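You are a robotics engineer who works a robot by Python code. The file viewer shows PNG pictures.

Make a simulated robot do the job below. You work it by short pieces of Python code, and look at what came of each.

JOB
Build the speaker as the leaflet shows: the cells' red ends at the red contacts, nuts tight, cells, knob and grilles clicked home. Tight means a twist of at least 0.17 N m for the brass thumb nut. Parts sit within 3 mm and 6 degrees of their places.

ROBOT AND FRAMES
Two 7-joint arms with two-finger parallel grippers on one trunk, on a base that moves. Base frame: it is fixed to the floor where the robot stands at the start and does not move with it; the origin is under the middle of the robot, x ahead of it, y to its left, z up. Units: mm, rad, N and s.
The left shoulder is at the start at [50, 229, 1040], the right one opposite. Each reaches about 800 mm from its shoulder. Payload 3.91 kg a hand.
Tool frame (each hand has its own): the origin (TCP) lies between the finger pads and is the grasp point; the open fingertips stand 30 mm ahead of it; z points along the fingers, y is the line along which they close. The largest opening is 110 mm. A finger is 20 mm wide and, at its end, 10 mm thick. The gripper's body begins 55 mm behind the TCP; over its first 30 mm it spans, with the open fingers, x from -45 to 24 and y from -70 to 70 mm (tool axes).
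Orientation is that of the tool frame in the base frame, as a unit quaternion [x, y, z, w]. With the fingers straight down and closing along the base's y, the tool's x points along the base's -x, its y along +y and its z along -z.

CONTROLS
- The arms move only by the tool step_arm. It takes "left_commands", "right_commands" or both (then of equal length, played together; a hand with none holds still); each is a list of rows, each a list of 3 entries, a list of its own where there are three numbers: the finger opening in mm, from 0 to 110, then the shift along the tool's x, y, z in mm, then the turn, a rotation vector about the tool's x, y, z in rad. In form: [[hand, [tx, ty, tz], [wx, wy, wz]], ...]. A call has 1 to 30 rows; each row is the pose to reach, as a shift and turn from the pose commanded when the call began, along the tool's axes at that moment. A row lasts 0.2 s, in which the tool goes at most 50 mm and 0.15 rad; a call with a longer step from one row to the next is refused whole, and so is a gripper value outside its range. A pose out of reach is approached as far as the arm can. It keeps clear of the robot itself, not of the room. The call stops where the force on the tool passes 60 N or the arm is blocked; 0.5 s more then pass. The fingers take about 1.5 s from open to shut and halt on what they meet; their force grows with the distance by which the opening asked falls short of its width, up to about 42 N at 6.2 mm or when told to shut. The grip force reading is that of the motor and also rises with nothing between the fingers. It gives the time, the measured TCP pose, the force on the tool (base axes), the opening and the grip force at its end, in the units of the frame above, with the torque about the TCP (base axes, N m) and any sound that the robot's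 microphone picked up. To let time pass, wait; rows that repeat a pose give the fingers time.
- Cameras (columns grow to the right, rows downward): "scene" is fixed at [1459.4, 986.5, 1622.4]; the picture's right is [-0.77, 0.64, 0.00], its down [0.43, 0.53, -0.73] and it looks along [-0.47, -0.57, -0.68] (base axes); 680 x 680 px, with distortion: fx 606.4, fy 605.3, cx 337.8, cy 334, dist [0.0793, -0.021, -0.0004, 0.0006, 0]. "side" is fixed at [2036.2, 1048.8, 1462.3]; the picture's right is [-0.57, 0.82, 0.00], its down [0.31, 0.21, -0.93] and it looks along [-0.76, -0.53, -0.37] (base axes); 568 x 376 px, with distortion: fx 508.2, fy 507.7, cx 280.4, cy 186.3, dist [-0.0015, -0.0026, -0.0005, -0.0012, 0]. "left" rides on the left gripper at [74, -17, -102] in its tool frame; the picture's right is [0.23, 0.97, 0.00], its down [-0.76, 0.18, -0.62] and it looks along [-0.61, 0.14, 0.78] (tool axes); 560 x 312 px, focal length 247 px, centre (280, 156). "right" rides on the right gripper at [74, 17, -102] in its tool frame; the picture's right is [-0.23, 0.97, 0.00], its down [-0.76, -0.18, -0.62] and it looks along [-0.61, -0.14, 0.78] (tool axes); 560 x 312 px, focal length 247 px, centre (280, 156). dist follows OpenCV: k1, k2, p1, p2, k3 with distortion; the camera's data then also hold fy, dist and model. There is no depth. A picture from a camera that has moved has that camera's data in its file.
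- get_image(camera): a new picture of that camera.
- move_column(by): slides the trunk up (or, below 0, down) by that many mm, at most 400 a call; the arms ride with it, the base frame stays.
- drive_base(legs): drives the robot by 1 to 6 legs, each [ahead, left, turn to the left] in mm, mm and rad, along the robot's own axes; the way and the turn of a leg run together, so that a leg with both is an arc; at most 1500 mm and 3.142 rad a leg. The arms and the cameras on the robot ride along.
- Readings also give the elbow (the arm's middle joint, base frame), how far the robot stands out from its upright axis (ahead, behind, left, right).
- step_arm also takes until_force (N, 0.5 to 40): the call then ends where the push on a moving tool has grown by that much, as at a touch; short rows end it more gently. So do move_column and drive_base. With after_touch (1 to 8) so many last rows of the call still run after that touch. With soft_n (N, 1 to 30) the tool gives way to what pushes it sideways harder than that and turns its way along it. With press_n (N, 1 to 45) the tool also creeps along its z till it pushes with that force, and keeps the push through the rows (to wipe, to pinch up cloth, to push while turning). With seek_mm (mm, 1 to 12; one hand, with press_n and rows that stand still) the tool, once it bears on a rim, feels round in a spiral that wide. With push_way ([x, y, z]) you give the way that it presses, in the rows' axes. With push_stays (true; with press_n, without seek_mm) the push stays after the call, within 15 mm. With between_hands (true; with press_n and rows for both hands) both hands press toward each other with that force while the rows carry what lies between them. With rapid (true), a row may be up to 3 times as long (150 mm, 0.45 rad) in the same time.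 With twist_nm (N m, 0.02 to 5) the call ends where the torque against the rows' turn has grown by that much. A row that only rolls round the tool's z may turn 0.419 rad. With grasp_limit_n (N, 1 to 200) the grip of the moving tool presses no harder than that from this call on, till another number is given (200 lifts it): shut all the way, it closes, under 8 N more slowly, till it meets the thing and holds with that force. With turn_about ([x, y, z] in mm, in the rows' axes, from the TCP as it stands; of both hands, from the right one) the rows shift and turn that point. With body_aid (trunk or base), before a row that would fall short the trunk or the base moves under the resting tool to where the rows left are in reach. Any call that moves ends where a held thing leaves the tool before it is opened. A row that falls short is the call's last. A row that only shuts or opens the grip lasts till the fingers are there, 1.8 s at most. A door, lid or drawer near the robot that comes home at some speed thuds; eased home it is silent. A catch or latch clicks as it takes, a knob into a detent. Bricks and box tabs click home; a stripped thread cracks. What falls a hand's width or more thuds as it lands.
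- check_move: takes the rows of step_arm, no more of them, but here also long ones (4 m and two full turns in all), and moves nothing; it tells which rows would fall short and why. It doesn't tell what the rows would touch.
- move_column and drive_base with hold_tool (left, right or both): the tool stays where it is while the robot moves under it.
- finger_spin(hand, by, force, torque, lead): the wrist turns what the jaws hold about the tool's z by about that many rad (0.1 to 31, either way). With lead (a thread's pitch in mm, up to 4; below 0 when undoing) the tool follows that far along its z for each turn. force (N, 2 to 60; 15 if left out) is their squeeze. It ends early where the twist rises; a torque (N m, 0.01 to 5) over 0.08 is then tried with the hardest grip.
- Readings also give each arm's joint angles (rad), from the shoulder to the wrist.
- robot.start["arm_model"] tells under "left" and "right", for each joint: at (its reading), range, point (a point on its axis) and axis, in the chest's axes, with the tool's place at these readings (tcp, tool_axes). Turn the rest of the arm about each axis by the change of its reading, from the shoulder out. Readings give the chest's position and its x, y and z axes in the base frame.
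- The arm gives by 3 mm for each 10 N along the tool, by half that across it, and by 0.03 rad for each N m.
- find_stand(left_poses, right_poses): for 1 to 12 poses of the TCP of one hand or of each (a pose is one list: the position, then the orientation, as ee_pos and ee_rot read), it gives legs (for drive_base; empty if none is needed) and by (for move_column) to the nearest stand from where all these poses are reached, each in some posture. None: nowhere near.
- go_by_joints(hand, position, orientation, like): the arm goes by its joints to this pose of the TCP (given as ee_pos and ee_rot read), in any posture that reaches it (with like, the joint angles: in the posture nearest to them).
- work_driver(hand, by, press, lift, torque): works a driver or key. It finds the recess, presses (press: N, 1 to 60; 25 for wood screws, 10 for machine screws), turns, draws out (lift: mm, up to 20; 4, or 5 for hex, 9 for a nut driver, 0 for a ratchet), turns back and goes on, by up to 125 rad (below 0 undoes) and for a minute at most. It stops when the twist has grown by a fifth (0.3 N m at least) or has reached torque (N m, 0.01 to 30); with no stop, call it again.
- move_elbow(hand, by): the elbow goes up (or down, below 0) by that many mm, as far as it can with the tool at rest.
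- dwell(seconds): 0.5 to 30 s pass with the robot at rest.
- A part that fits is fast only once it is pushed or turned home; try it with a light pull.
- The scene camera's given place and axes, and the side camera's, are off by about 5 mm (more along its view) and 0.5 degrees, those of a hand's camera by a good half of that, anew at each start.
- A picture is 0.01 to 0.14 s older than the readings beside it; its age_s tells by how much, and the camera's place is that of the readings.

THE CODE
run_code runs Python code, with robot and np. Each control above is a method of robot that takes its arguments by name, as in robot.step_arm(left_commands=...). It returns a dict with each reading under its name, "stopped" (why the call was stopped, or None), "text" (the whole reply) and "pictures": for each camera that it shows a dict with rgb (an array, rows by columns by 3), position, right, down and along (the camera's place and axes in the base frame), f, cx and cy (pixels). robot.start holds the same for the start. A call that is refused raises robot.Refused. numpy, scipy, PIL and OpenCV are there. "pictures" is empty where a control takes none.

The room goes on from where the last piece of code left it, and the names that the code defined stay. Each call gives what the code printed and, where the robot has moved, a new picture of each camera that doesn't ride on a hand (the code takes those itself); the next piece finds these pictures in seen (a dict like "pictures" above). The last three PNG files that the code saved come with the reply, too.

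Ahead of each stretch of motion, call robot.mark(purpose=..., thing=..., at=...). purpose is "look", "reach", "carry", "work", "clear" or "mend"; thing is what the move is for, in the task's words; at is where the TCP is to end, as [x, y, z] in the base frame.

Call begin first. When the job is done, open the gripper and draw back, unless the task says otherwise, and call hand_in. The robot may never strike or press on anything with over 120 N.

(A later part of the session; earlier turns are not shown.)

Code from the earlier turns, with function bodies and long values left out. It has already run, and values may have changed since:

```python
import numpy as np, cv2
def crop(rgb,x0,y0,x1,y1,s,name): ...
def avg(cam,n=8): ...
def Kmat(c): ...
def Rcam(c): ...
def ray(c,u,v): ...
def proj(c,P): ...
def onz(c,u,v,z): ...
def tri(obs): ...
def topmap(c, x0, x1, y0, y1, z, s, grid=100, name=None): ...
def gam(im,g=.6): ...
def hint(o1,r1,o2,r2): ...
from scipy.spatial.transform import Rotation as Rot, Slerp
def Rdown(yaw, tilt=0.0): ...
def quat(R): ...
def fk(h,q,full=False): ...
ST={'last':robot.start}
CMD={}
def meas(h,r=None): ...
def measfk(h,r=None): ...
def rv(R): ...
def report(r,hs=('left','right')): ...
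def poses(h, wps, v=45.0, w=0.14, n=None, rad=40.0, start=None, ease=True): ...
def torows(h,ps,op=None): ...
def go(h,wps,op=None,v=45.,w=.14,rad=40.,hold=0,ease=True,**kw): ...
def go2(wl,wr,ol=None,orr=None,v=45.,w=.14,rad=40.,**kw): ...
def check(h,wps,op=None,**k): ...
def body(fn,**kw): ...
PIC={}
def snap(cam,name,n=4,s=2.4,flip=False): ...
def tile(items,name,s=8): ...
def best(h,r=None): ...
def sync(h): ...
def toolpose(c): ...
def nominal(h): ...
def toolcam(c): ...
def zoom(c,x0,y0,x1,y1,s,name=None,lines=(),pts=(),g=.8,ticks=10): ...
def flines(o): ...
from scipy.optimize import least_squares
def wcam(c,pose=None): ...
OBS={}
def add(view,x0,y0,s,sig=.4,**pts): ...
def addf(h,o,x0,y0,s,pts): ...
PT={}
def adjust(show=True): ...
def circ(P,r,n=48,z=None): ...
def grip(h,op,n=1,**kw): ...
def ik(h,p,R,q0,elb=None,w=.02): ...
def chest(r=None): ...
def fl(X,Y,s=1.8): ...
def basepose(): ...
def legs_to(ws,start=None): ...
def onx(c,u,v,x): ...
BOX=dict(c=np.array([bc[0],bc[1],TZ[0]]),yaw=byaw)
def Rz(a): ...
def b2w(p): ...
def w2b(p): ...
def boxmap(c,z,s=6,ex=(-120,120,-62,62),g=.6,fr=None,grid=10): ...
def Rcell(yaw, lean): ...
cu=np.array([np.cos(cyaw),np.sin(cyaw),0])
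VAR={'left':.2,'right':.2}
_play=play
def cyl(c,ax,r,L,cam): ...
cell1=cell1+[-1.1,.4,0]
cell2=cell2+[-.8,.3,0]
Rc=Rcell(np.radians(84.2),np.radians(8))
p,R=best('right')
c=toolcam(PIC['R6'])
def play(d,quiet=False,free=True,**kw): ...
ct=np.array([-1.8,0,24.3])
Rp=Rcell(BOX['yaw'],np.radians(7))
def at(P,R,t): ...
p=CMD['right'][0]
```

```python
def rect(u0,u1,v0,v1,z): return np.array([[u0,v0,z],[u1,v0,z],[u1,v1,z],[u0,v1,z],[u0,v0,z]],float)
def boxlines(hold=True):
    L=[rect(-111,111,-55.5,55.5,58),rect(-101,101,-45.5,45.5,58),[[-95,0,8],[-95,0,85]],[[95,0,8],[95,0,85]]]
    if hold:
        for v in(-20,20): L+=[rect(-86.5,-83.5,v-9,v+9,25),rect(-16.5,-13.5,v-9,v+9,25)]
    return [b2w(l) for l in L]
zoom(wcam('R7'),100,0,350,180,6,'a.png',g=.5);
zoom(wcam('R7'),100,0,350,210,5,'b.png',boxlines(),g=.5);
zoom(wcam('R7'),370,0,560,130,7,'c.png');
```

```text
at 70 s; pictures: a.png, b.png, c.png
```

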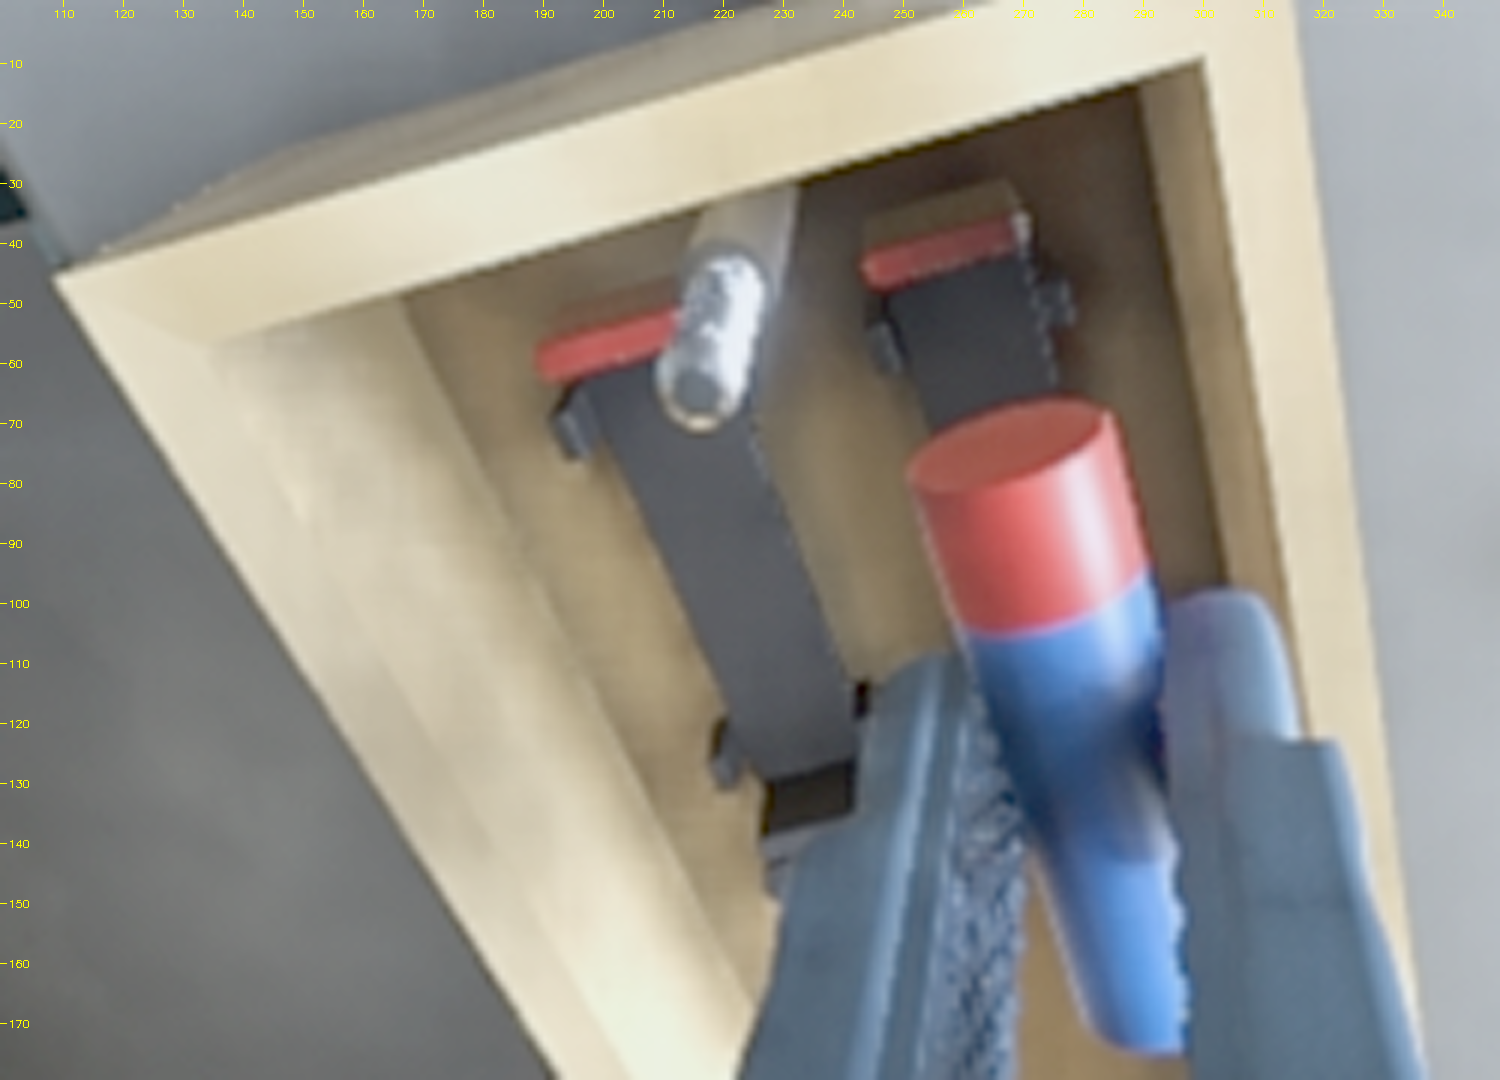

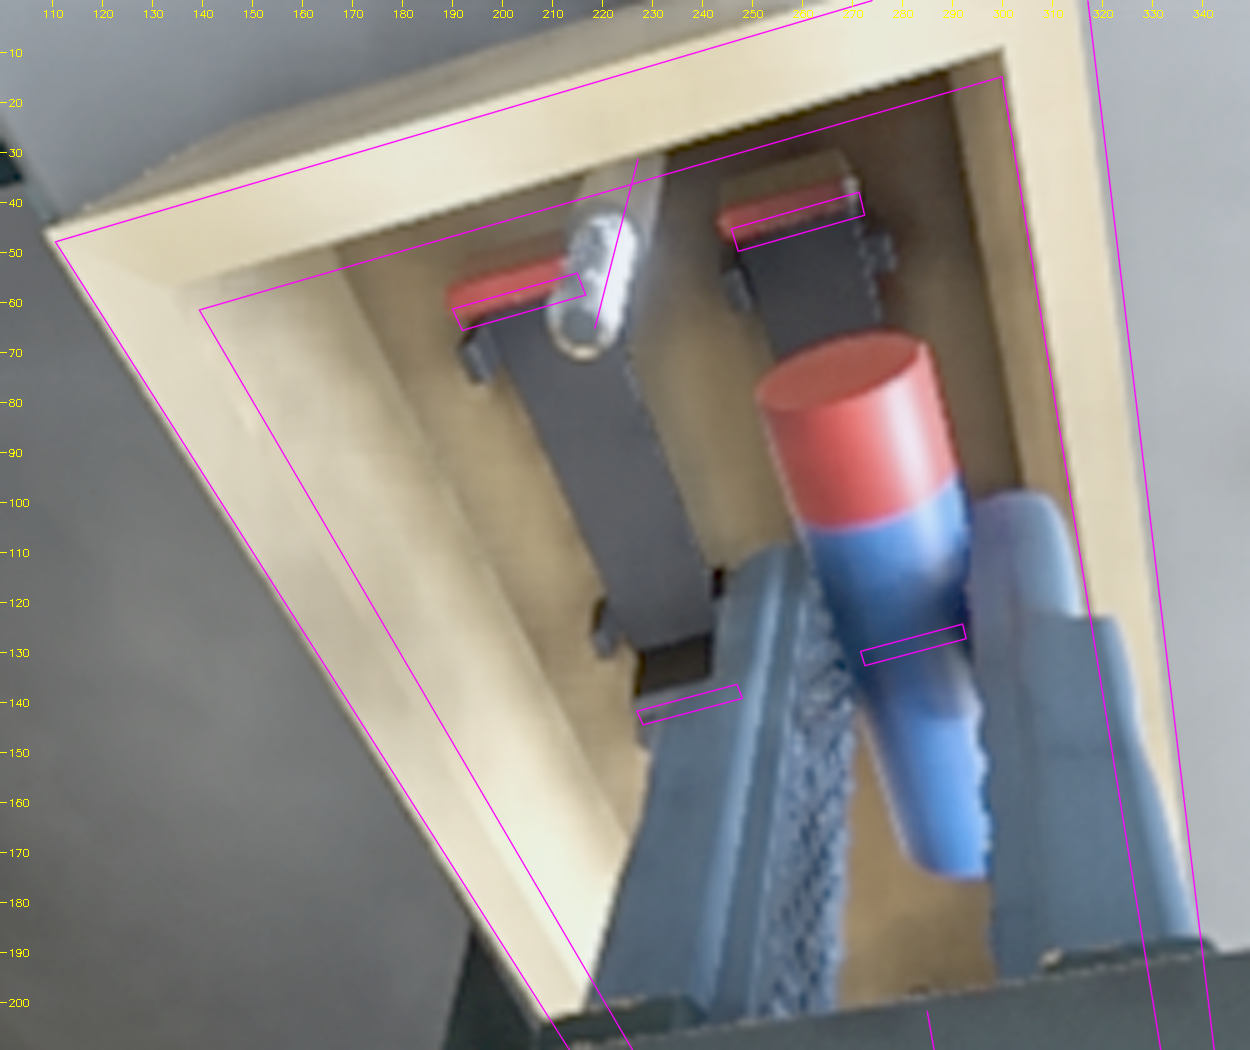

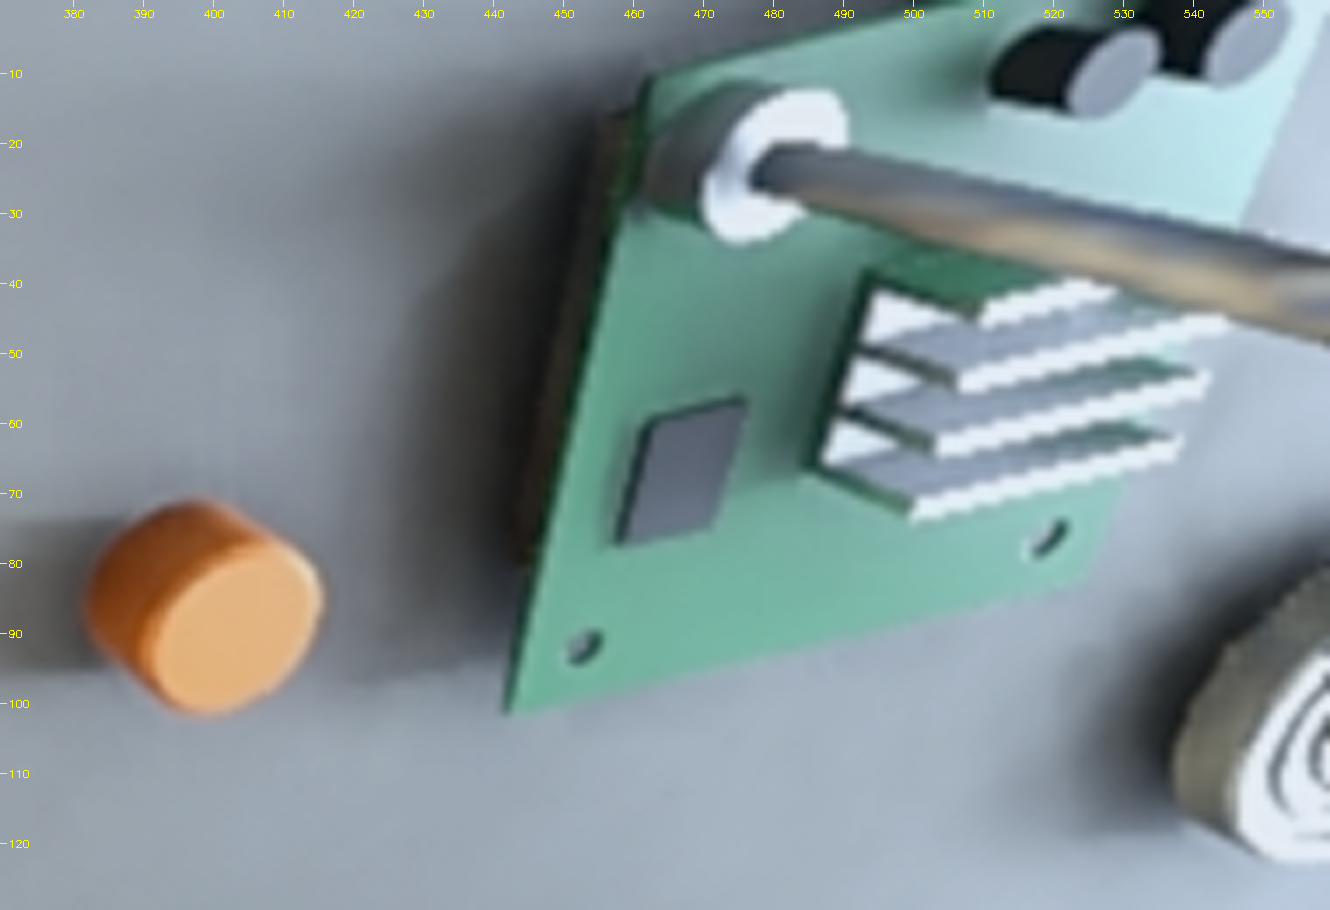

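```python
add('R7',100,0,6,rb1=(865,272),rb2=(1022,226),rf1=(538,363),kf1=(762,848),inb=(1204,59),stud1=(696,392),**{'box l top':(50,276)})
add('R7',370,0,7,bh1=(584,647),bh2=(1047,538),knob=(237,625),bc1=(507,714),bc2=(1085,578),bc3=(651,78),hs1=(912,515),hs2=(1181,447))
add('SC',235,395,6,sig=.5,rb1=(344,400),rb2=(410,368),rf1=(206,480),kf1=(365,693),inb=(428,209),stud1=(275,243))
add('SC',365,385,9,bc1=(478,680),bc2=(820,472),bc3=(202,380),hs1=(515,430),hs2=(659,344))
add('R5',215,5,6.5,cr1=(129,186),cr2=(484,89)); add('SC',295,320,12,sig=.5,cr1=(73,195)); add('L1',420,120,8,sig=.7,cr2=(58,712)); add('R5',0,0,2.4,sig=.8,lb1=(1124,273))
adjust(show=['rb1','rb2','rf1','kf1','inb','stud1','box l top','bh1','bh2','knob','bc1','bc2','bc3','hs1','hs2'])
for k in ['rb1','rb2','rf1','kf1','inb','stud1','box l top','box near top','box r top','box far top','box near bot']: print(k,w2b(PT[k]),w2b(onz(wcam('SC'),*OBS[k]['SC'][:2],899)) if 'top' in k else '')
from scipy.ndimage import map_coordinates, gaussian_filter
def edgefit(cams,model,x0,prior=None,search=(4,2.5,1.5),thr=4,verbose=True):
    # model(x,cam)-> list of polylines (3D) that are visible edges in that camera
    x=np.array(x0,float); ims=[[gaussian_filter(c['rgb'][:,:,k].astype(float),.5) for k in range(3)] for c in cams]
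    for S in search:
        data=[]
        for c,im in zip(cams,ims):
            U=[proj(c,l) for l in model(x,c)]; T=np.vstack([np.gradient(u,axis=0) for u in U]); U=np.vstack(U)
            N=np.stack([-T[:,1],T[:,0]],1); N/=np.linalg.norm(N,axis=1)[:,None]
            t=np.arange(-S-.5,S+.51,.125); Q=U[:,None]+N[:,None]*t[None,:,None]
            v=np.stack([map_coordinates(i,[Q[...,1],Q[...,0]],order=3,mode='nearest') for i in im],-1)
            g=np.linalg.norm(v[:,8:]-v[:,:-8],axis=-1); tt=t[4:-4]; j=g.argmax(1)
            ok=(g.max(1)>thr)&(j>0)&(j<len(tt)-1)&(U[:,0]>1)&(U[:,1]>1)&(U[:,0]<c['rgb'].shape[1]-2)&(U[:,1]<c['rgb'].shape[0]-2)
            if 'mask' in c: ok&=c['mask'][np.clip(U[:,1].round().astype(int),0,c['mask'].shape[0]-1),np.clip(U[:,0].round().astype(int),0,c['mask'].shape[1]-1)]
            data.append((U+N*tt[j][:,None],N,ok))
        def f(y):
            r=[(((np.vstack([proj(c,l) for l in model(y,c)])-E)*N).sum(1))[ok] for c,(E,N,ok) in zip(cams,data)]
            if prior is not None: r.append((y-x0)/np.array(prior))
            return np.concatenate(r)
        s=least_squares(f,x,loss='cauchy',f_scale=.5); x=s.x
    if verbose: print('edgefit',x,'n',[int(d[2].sum()) for d in data],'med',np.median(np.abs(s.fun)).round(2))
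    return x
def seg(a,b,n=20,m=.06): return np.array(a,float)+(np.array(b,float)-a)*np.linspace(m,1-m,n)[:,None]
def cellmodel(x,c):
    ctr=x[:3]; ax=np.array([1,x[3]/100,x[4]/100]); ax/=np.linalg.norm(ax); L=cyl(ctr,ax,9,65,c)
    far=L[0][(L[0][:,2]<ctr[2]-3)&(L[0][:,1]<ctr[1]+1)]
    return [L[1],far,seg(L[2][1],L[2][1]-ax*16,10),seg(L[3][1],L[3][1]-ax*16,10)]
for n in['R6','R7']: x=edgefit([toolcam(PIC[n])],cellmodel,[-1.8,0,24.3,0,0],prior=[5,2,.7,1,.5])
c=toolcam(PIC['R7']); zoom(c,215,30,345,205,6.5,'a.png',cellmodel(x,c));
```

```text
cost 33.25635320122246 table z 840.7219574544126 0.9993966485928664 pad 0.9961805612129985
[[-0.35 -0.02  1.52 -0.94  1.44 -0.09]
 [ 0.51  0.29  0.08 -1.89  0.99 -0.42]
 [ 0.13 -0.59  0.17 -1.28  0.43  0.32]
 [ 0.11  0.01  0.24  0.1   0.3   0.35]]
L1 rms 0.23 []
R0 rms 0.24 []
SC rms 0.19 []
SD rms 0.38 []
L2 rms 0.42 []
L0 rms 0.16 []
R5 rms 0.44 []
L9 rms 0.09 []
R7 rms 0.08 []
box l top [1240.54  508.92  898.92] [0.61 0.61 0.9 ]
bh1 [1011.78  639.53  850.1 ] [0.77 0.63 1.04]
bh2 [951.77 645.01 850.66] [0.93 0.63 1.09]
knob [1060.19  617.28  854.65] [0.67 0.62 1.01]
rb1 [1176.21  537.71  867.52] [0.53 0.62 1.31]
rb2 [1157.86  539.18  865.67] [0.53 0.62 1.36]
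rf1 [1214.88  535.13  867.07] [0.61 0.63 1.22]
kf1 [1219.12  604.89  866.46] [0.62 0.74 1.05]
inb [1138.97  524.    898.86] [0.53 0.59 1.4 ]
stud1 [1186.03  528.24  929.22] [0.52 0.61 1.19]
bc1 [1020.87  646.53  849.74] [0.78 0.66 1.09]
bc2 [944.1  653.57 850.01] [0.98 0.66 1.15]
bc3 [1013.71  570.86  849.53] [0.85 0.6  1.2 ]
hs1 [989.34 622.19 868.92] [0.89 0.67 1.11]
hs2 [957.56 625.2  868.06] [0.95 0.63 1.08]
rb1 [-86.96  10.04  26.47] 
rb2 [-86.58  28.45  24.62] 
rf1 [-87.25 -28.71  26.02] 
kf1 [-17.36 -28.82  25.41] 
inb [-102.85   46.4    57.8 ] 
stud1 [-95.83  -0.32  88.17] 
box l top [-111.89  -55.89   57.87] [-111.54  -56.08   57.95]
box near top [109.43 -55.21  58.98] [109.08 -54.93  57.95]
box r top [108.93  55.49  56.72] [109.42  54.98  57.95]
box far top [-113.42   56.12   55.45] [-111.6    55.09   57.95]
box near bot [110.13 -56.84  -0.19] 
edgefit [-2.24  0.18 25.09 -1.27  0.15] n [67] med 0.23
edgefit [-1.68  0.43 24.15 -1.42  0.  ] n [69] med 0.14
at 70 s; pictures: a.png
```

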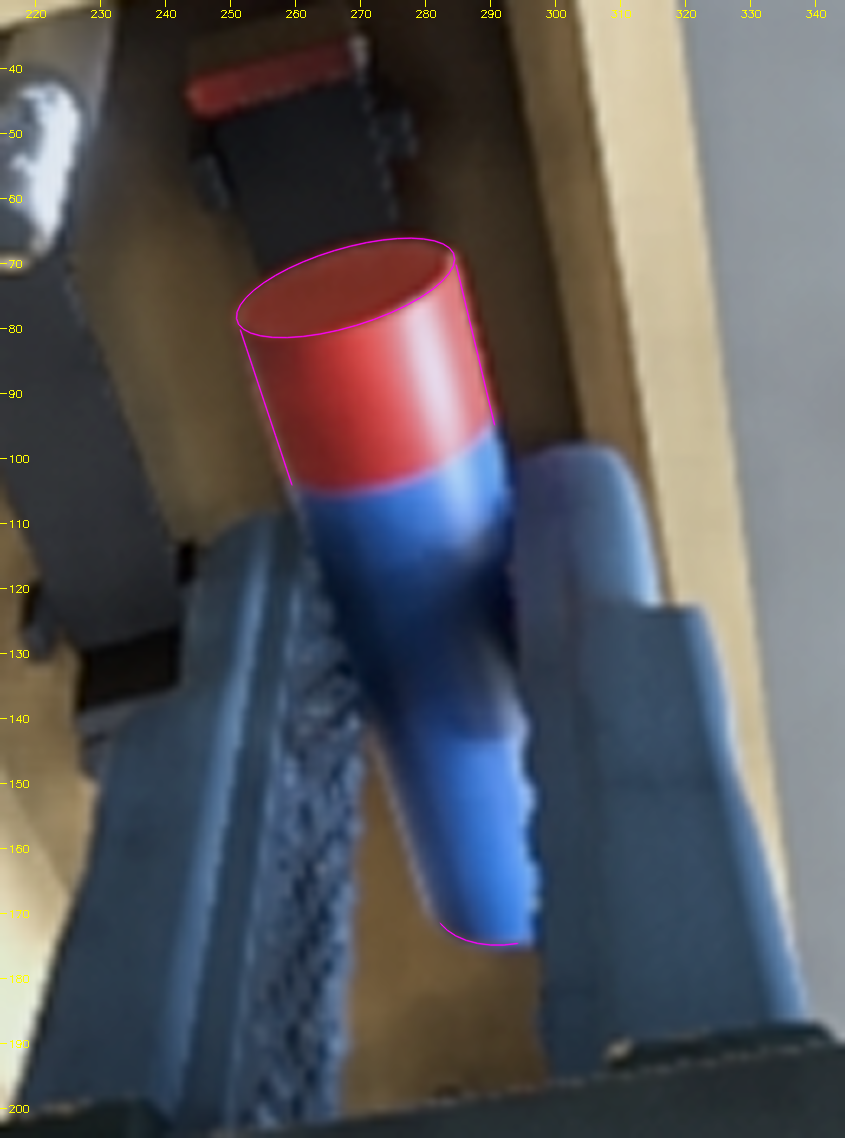

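```python
BOX['c']=b2w([-1.2,-.2,0]); BOX['c'][2]=840.8
ct=np.array([-1.8,.3,24.3])
go('right',[at(b2w([-51,19.5,39]),Rp,ct)],v=15,hold=1)
snap('right','R8',s=0)
def boxlines(hold=True):
    L=[rect(-110.3,110.3,-55.3,55.3,58),rect(-101.3,101.3,-46.3,46.3,58),circ([-94.6,0,88],2),circ([94.6,0,88],2)]
    if hold:
        for v in(-19.5,19.5): L+=[rect(-87.3,-84.3,v-9,v+9,25.7),rect(-17.6,-14.6,v-9,v+9,25.7)]
    return [b2w(l) for l in L]
c=wcam('R8'); p,R=best('right'); print(w2b(p+R@ct))
zoom(c,100,0,350,210,5,'a.png',boxlines()+cyl(p+R@ct,R[:,0],9,65,c),g=.5);
zoom(c,160,20,320,140,9,'b.png',g=.5);
```

```text
t 71.6 stopped: None | base [1554.3, 342.1, 3.051] chest [1555.8, 341.0, 1139.6] out [452.0, 295.0, 571.0, 525.0]
   right joints allow a turn about the tool's z of : [3.491, -2.618]
  right pos [1171.9  570.6  905. ] d_cmd [-0.27 -0.37  1.12] fk-cmd [-0.35 -1.79  0.35] rot err(mrad) [ 2.  5. -2.] 
     F [0.4, 0.4, -0.7] T [0.0, 0.0, 0.04] open 16.6 grip 29.3 q [1.511, 0.922, -1.665, 2.115, -1.792, 1.424, -0.382] elbow [1346.2, 827.6, 1126.0]
[-52.03  19.82  39.75]
at 72 s; pictures: scene, side, a.png, b.png
```

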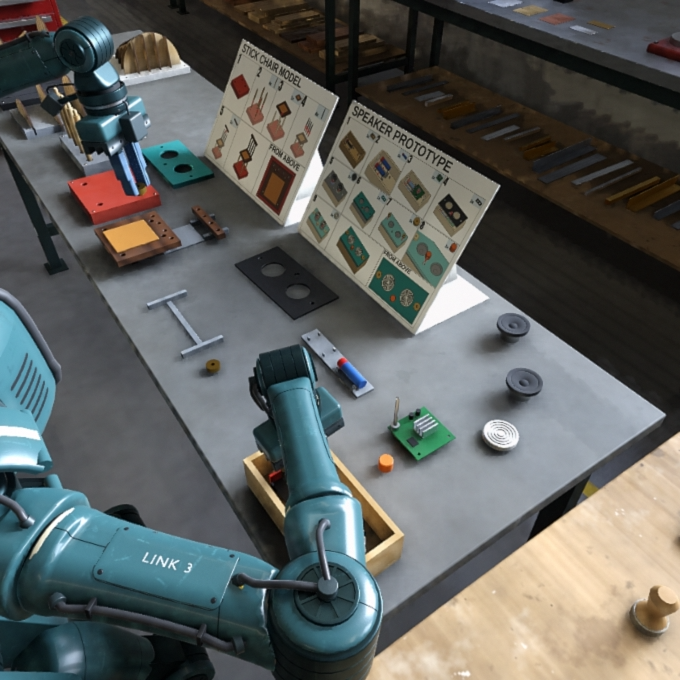

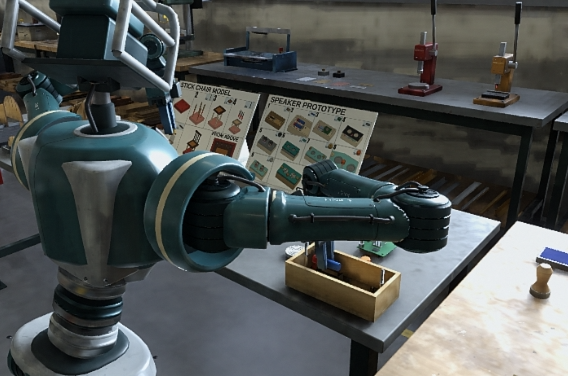

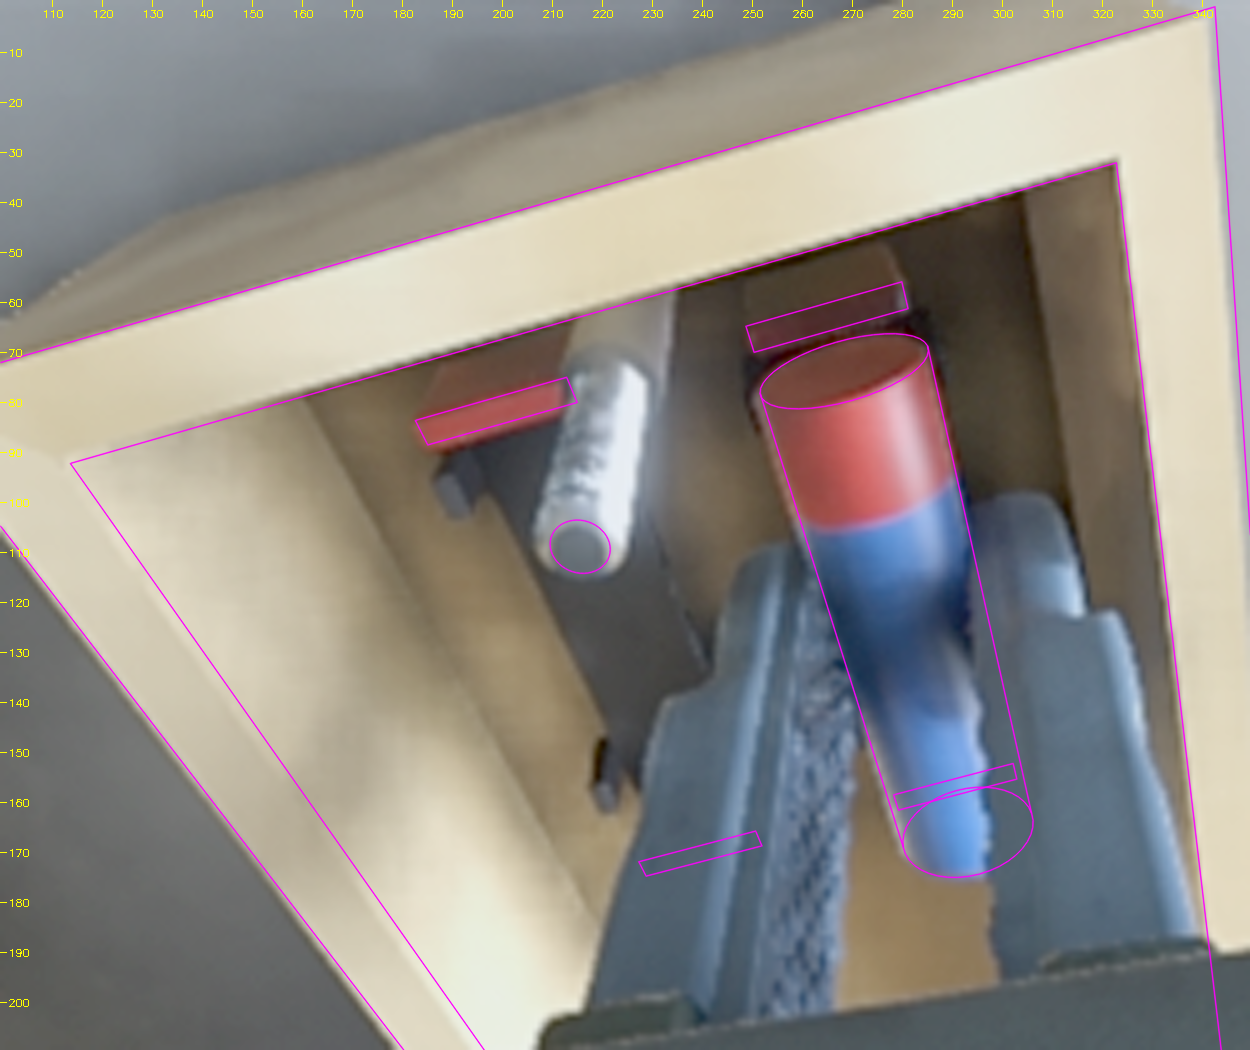

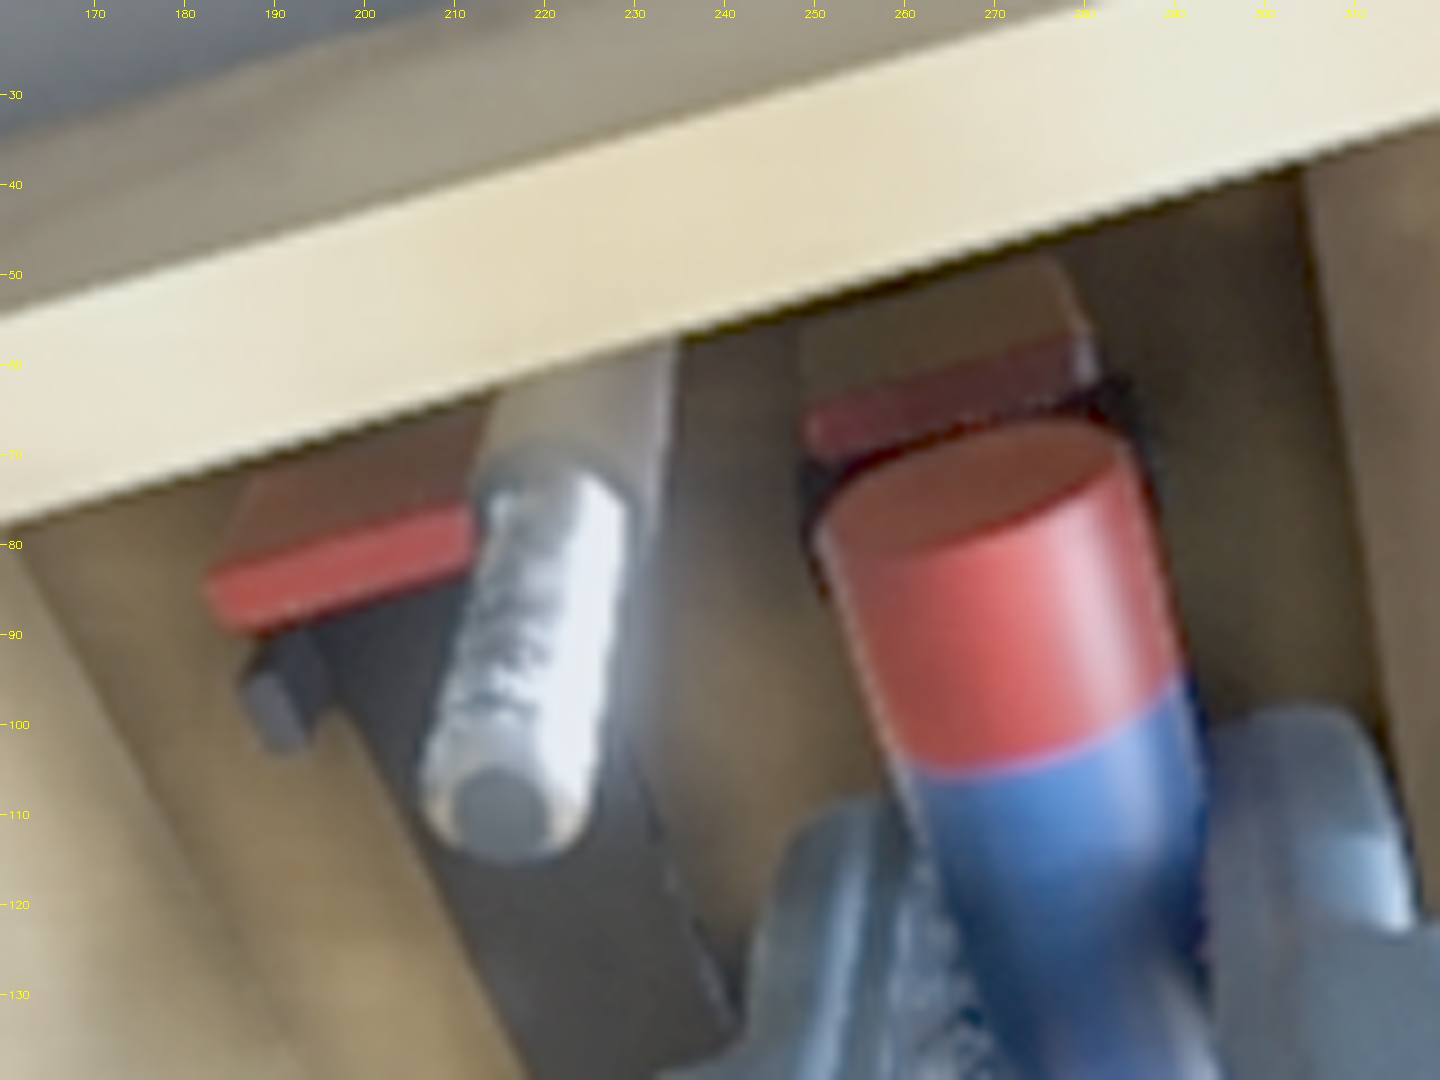

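```python
def bd(d): return Rz(BOX['yaw'])@np.array(d,float)
robot.mark(purpose='work',thing='press first cell into its holder',at=list(at(b2w([-51,19.5,19]),Rp,ct)[0]))
p0=CMD['right'][0]
r=go('right',[(p0+bd([1.2,-.3,-3]),None),(p0+bd([1.2,-.3,-22]),None)],v=3,rad=1,ease=False,until_force=5)
p,R=best('right'); print(w2b(p+R@ct)); print([l for l in r['text'].split('\n') if 'sound' in l or 'heard' in l])
snap('right','R9',s=0); c=wcam('R9')
zoom(c,160,20,360,210,6,'b.png',g=.5);
```

```text
t 73.8 stopped: stopped in row 8 (right hand): the force on the tool changed by as much as was asked; the commanded pose now lies on the row's line, as far along as the tool got | base [1554.3, 342.1, 3.051] chest [1555.7, 341.0, 1139.5] out [452.0, 295.0, 571.0, 526.0]
   right joints allow a turn about the tool's z of : [3.491, -2.618]
   stopped in row 8 (right hand) : the force on the tool changed by as much as was asked; the commanded pose now lies on the row's line, as far along as the tool got
  right pos [1173.6  572.6  888.5] d_cmd [1.22 0.99 6.25] fk-cmd [0.   0.31 6.16] rot err(mrad) [1. 1. 2.] 
     F [-1.2, -0.9, -2.4] T [-0.02, 0.0, 0.0] open 16.6 grip 29.5 q [1.478, 0.927, -1.681, 2.108, -1.831, 1.396, -0.386] elbow [1346.9, 829.1, 1118.0]
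[-49.6   18.8   23.58]
[]
at 74 s; pictures: scene, side, b.png
```

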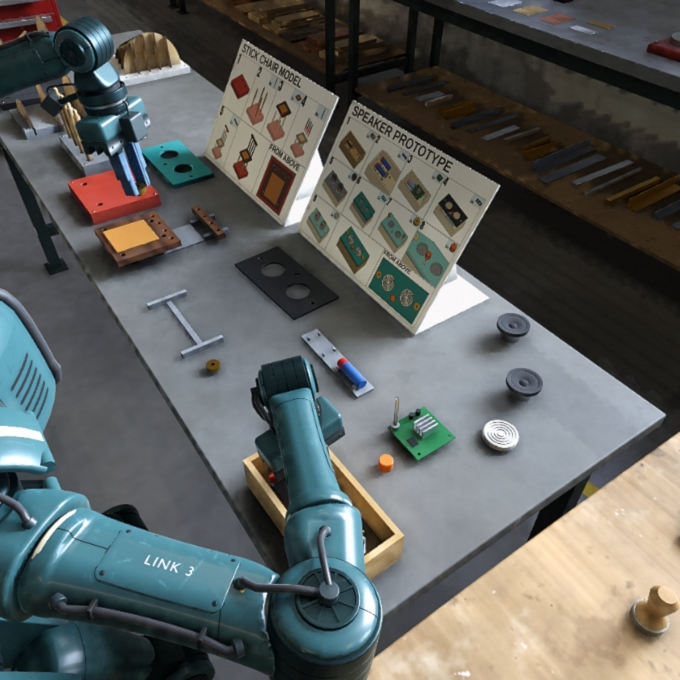

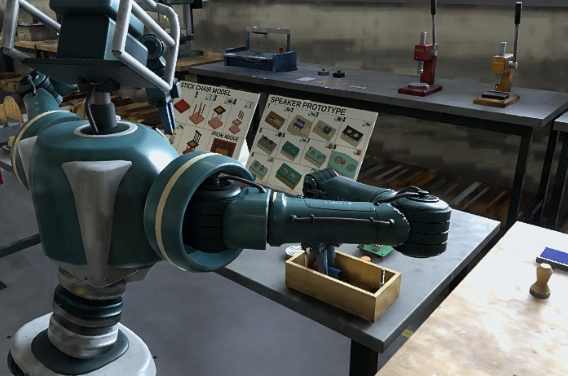

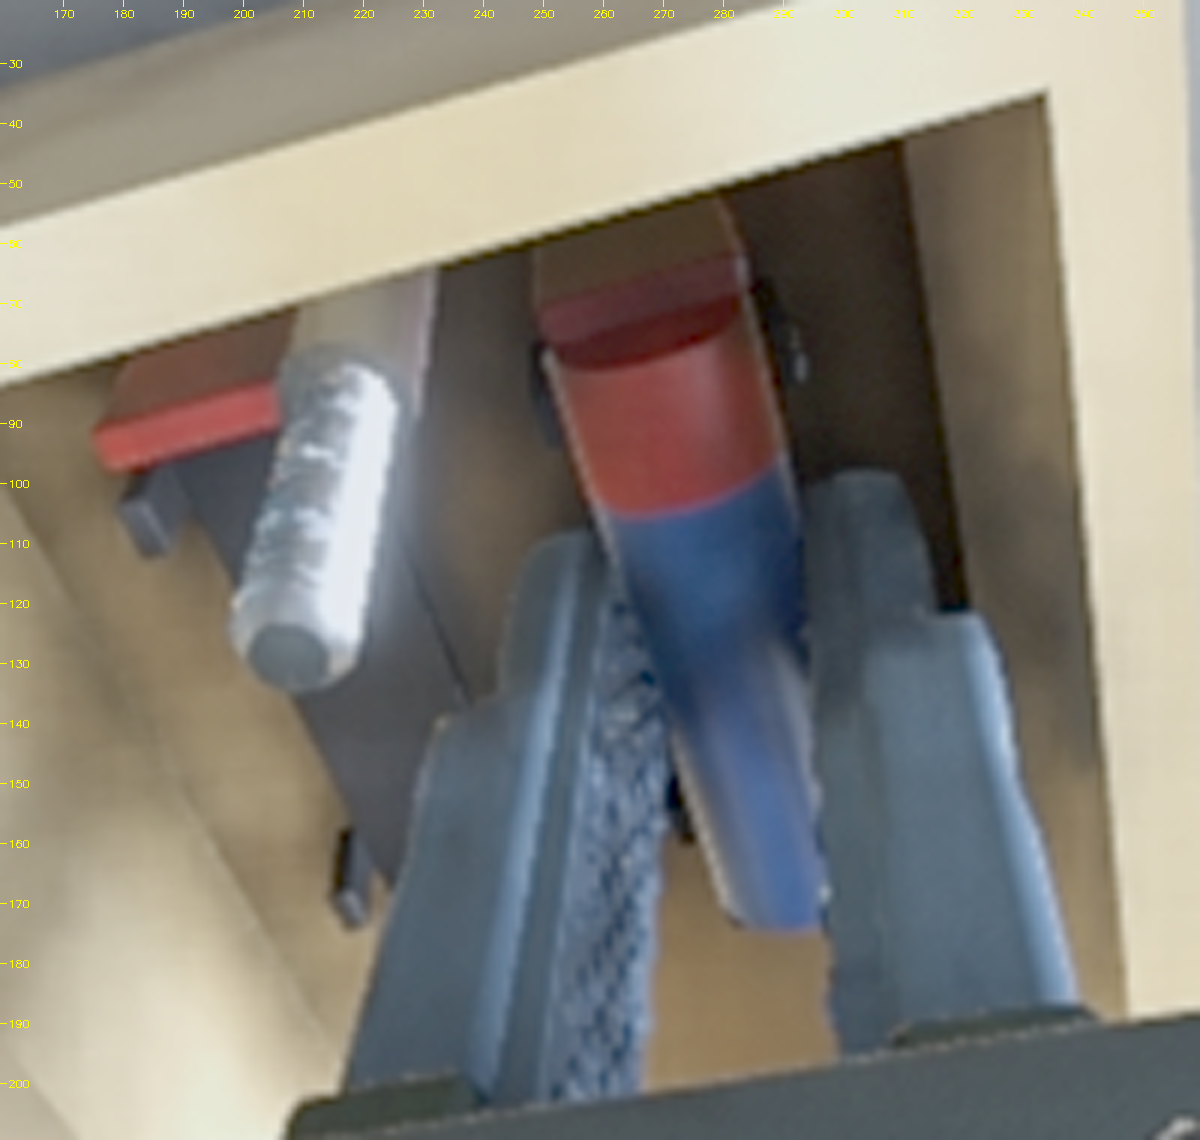

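```python
def press(h,N,rows=5,**kw):
    way=CMD[h][1].T@[0,0,-1.]
    return play({h:([CMD[h]]*rows,None)},press_n=N,push_way=[float(a) for a in way],**kw)
r=press('right',20,5)
p,R=best('right'); print(w2b(p+R@ct))
snap('right','R10',s=0); c=wcam('R10')
zoom(c,160,20,360,210,6,'b.png',g=.5);
```

```text
t 75.0 stopped: None | base [1554.3, 342.1, 3.051] chest [1558.0, 341.2, 1140.6] out [451.0, 295.0, 571.0, 526.0]
   left_mean force : [0.14, 0.3, -0.15]
   right_mean force : [1.41, 0.17, 10.66]
   right joints allow a turn about the tool's z of : [3.491, -2.618]
   heard : snap
  right pos [1172.8  572.2  883.5] d_cmd [-0.19 -0.06 -4.96] fk-cmd [ 0.33 -0.18 -3.74] rot err(mrad) [ 1. 10. -1.] 
     F [2.6, 1.3, 19.2] T [0.08, -0.03, -0.03] open 16.6 grip 28.9 q [1.463, 0.927, -1.684, 2.107, -1.855, 1.382, -0.382] elbow [1348.8, 829.0, 1116.7]
[-49.72  18.98  19.27]
at 75 s; pictures: scene, side, b.png
```

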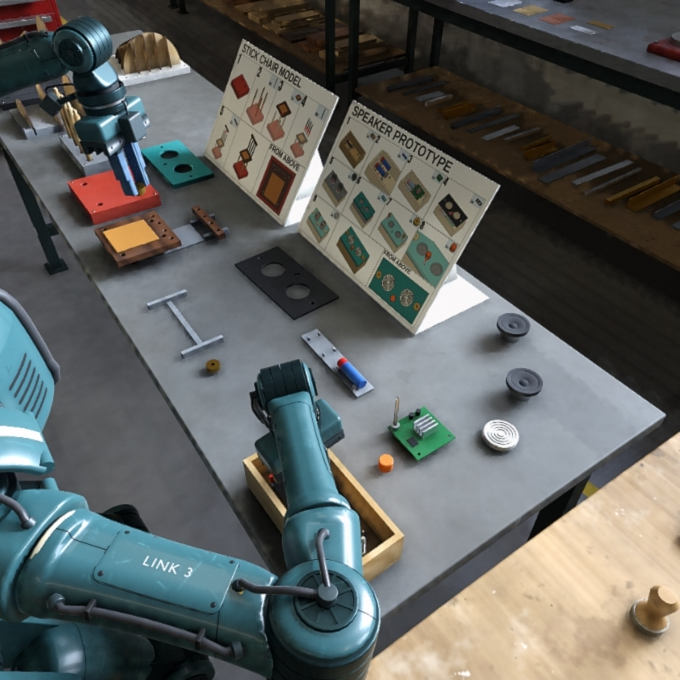

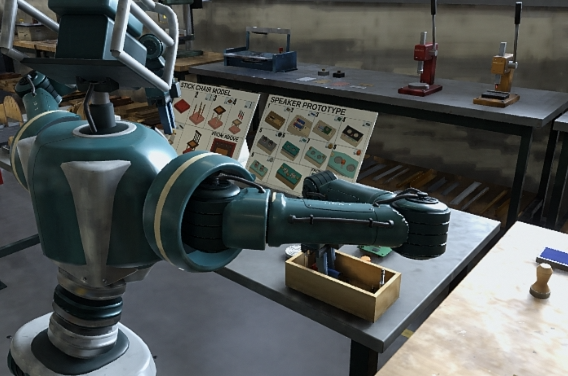

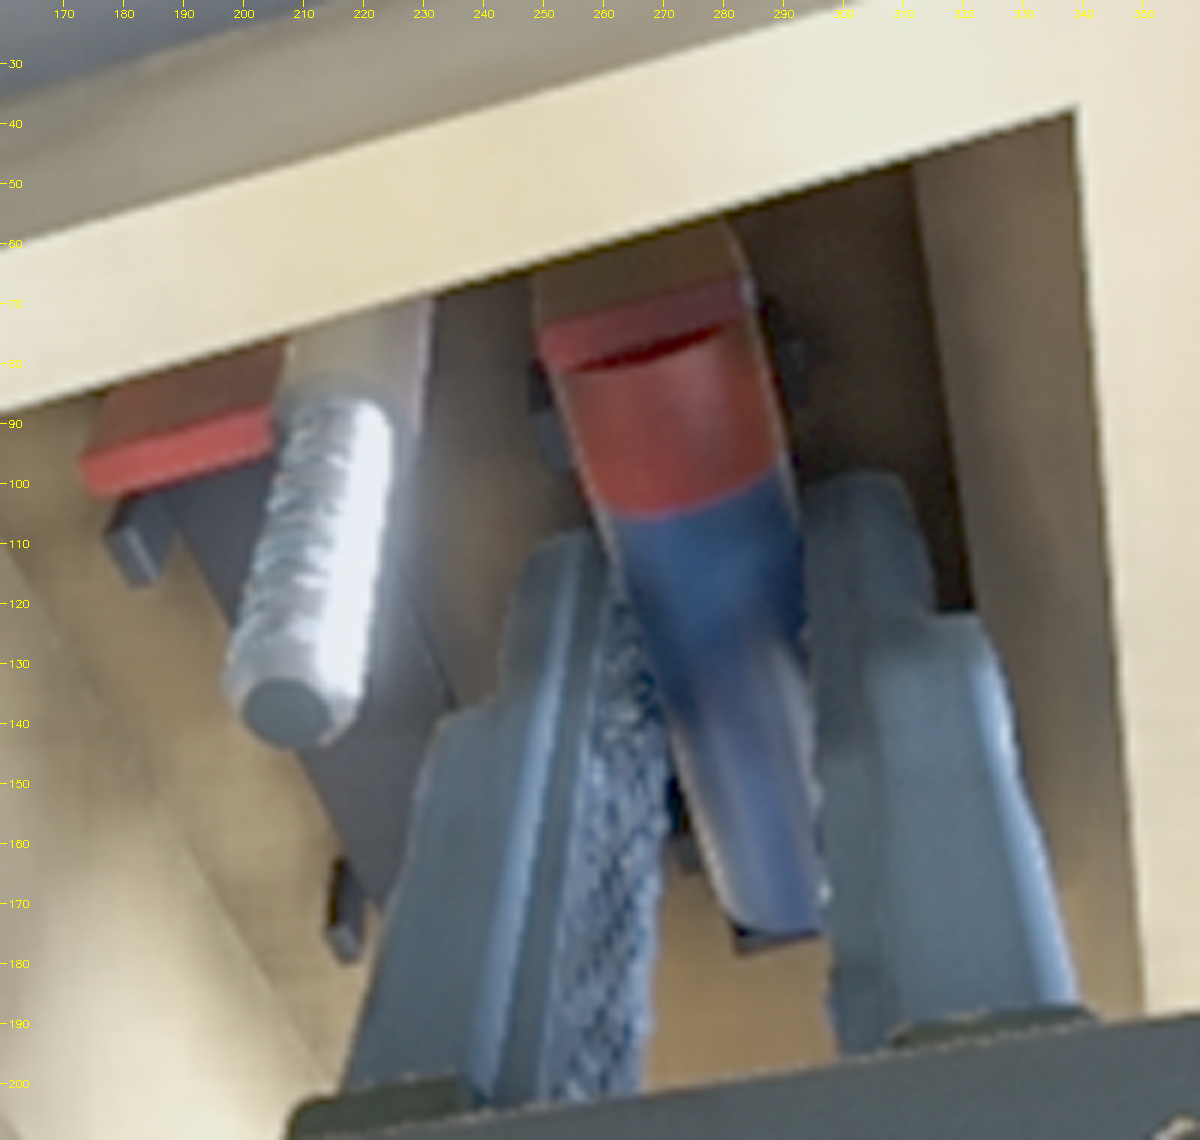

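```python
robot.mark(purpose='work',thing='light pull on the first cell',at=list(CMD['right'][0]+[0,0,1]))
z0=best('right')[0][2]
r=play({'right':([(CMD['right'][0]+[0,0,1.2],CMD['right'][1])]*3,None)},free=False)
print(best('right')[0][2]-z0)
```

```text
t 75.6 stopped: None | base [1554.3, 342.1, 3.051] chest [1557.9, 341.3, 1140.4] out [451.0, 295.0, 571.0, 526.0]
   left_mean force : [0.06, 0.01, -0.26]
   right_mean force : [1.59, 1.24, 17.07]
   right joints allow a turn about the tool's z of : [3.491, -2.618]
  right pos [1172.7  572.2  883.5] d_cmd [-0.36  0.06 -1.81] fk-cmd [ 0.18 -0.01 -0.86] rot err(mrad) [ 1. -1.  1.] 
     F [2.1, 1.4, 17.1] T [0.06, -0.02, -0.03] open 16.6 grip 29.1 q [1.463, 0.927, -1.684, 2.107, -1.855, 1.382, -0.382] elbow [1348.8, 829.0, 1116.7]
-0.13558440262534077
at 76 s; pictures: scene, side
```

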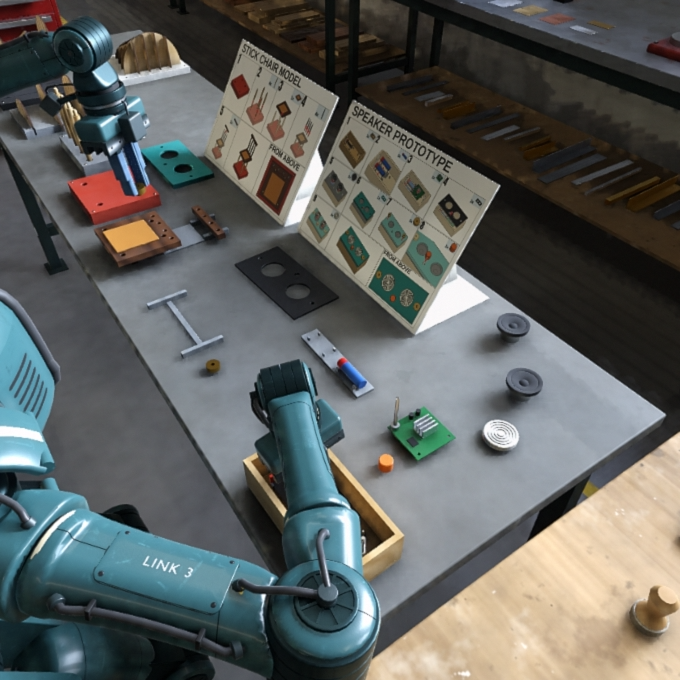

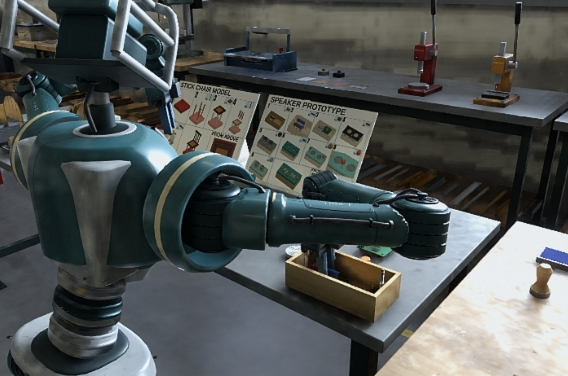

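```python
def syncF(h):
    p,R=best(h); F=R.T@np.array(ST['last'][h+'_force']); CMD[h]=(p-R@(F*[.15,.15,.3]),R)
syncF('right'); seat=best('right')[0]
r=go('right',[(seat+[0,0,1.3],None)],v=2.5,hold=2,ease=False,free=False)
print(best('right')[0][2]-z0)
```

```text
t 76.7 stopped: None | base [1554.3, 342.1, 3.051] chest [1555.9, 341.7, 1140.1] out [451.0, 295.0, 571.0, 526.0]
   left_mean force : [-0.37, 0.13, -0.58]
   right_mean force : [-1.46, -0.09, 3.17]
   right joints allow a turn about the tool's z of : [3.491, -2.618]
  right pos [1172.7  572.2  883.6] d_cmd [-0.27  0.04 -1.67] fk-cmd [-0.77  0.23 -1.18] rot err(mrad) [-0. -5.  1.] 
     F [-0.9, -0.4, 3.1] T [0.02, 0.05, 0.03] open 16.6 grip 29.1 q [1.463, 0.927, -1.682, 2.108, -1.852, 1.386, -0.382] elbow [1348.8, 829.0, 1116.7]
-0.2588246986076683
at 77 s; pictures: scene, side
```

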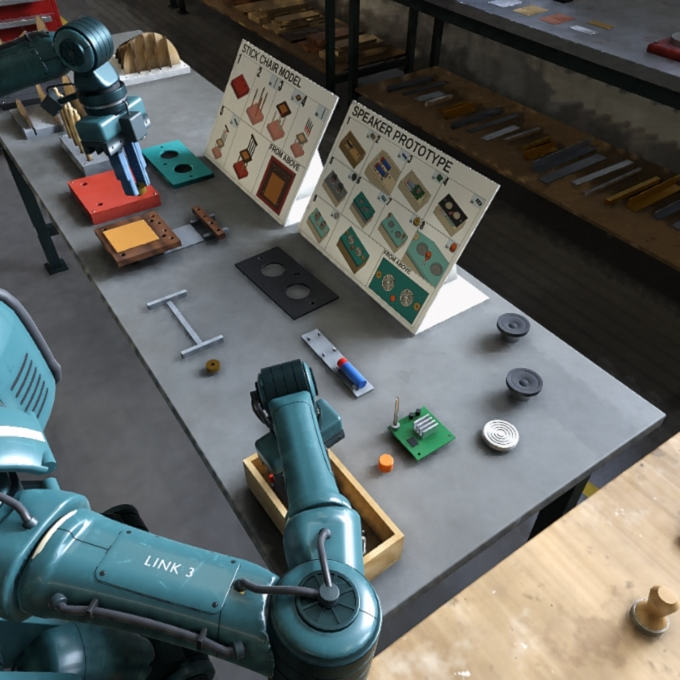

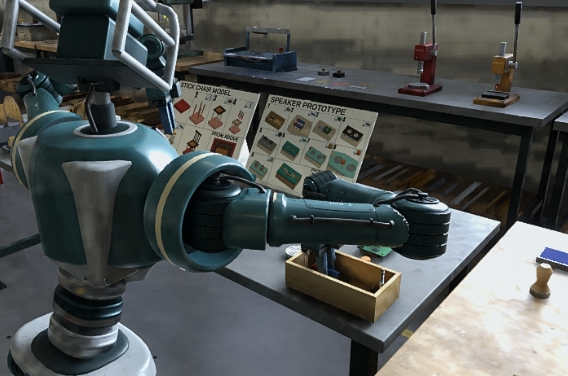

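```python
def syncF(h):
    p,R=best(h); F=R.T@np.array(ST['last'][h+'_force']); CMD[h]=(p-R@(F*[.2,.2,.46]),R)
syncF('right')
r=go('right',[(CMD['right'][0]+[0,0,2.9],None)],v=3,hold=2,ease=False,free=False)
print(best('right')[0][2]-z0)
snap('right','R11',s=0); c=wcam('R11')
zoom(c,160,20,360,210,6,'b.png',g=.5);
```

```text
t 77.4 stopped: None | base [1554.3, 342.1, 3.051] chest [1555.8, 341.9, 1140.1] out [450.0, 295.0, 571.0, 526.0]
   left_mean force : [0.08, -0.08, -0.44]
   right_mean force : [-0.44, -0.42, -2.19]
   right joints allow a turn about the tool's z of : [3.491, -2.618]
  right pos [1175.4  572.5  884. ] d_cmd [ 2.87  0.12 -1.36] fk-cmd [ 1.48  0.07 -1.16] rot err(mrad) [-0. -6.  1.] 
     F [-0.3, -0.3, -2.8] T [-0.01, 0.0, 0.04] open 16.6 grip 29.4 q [1.464, 0.927, -1.682, 2.11, -1.845, 1.391, -0.386] elbow [1348.8, 829.0, 1116.7]
-0.006044666440175206
at 77 s; pictures: scene, side, b.png
```

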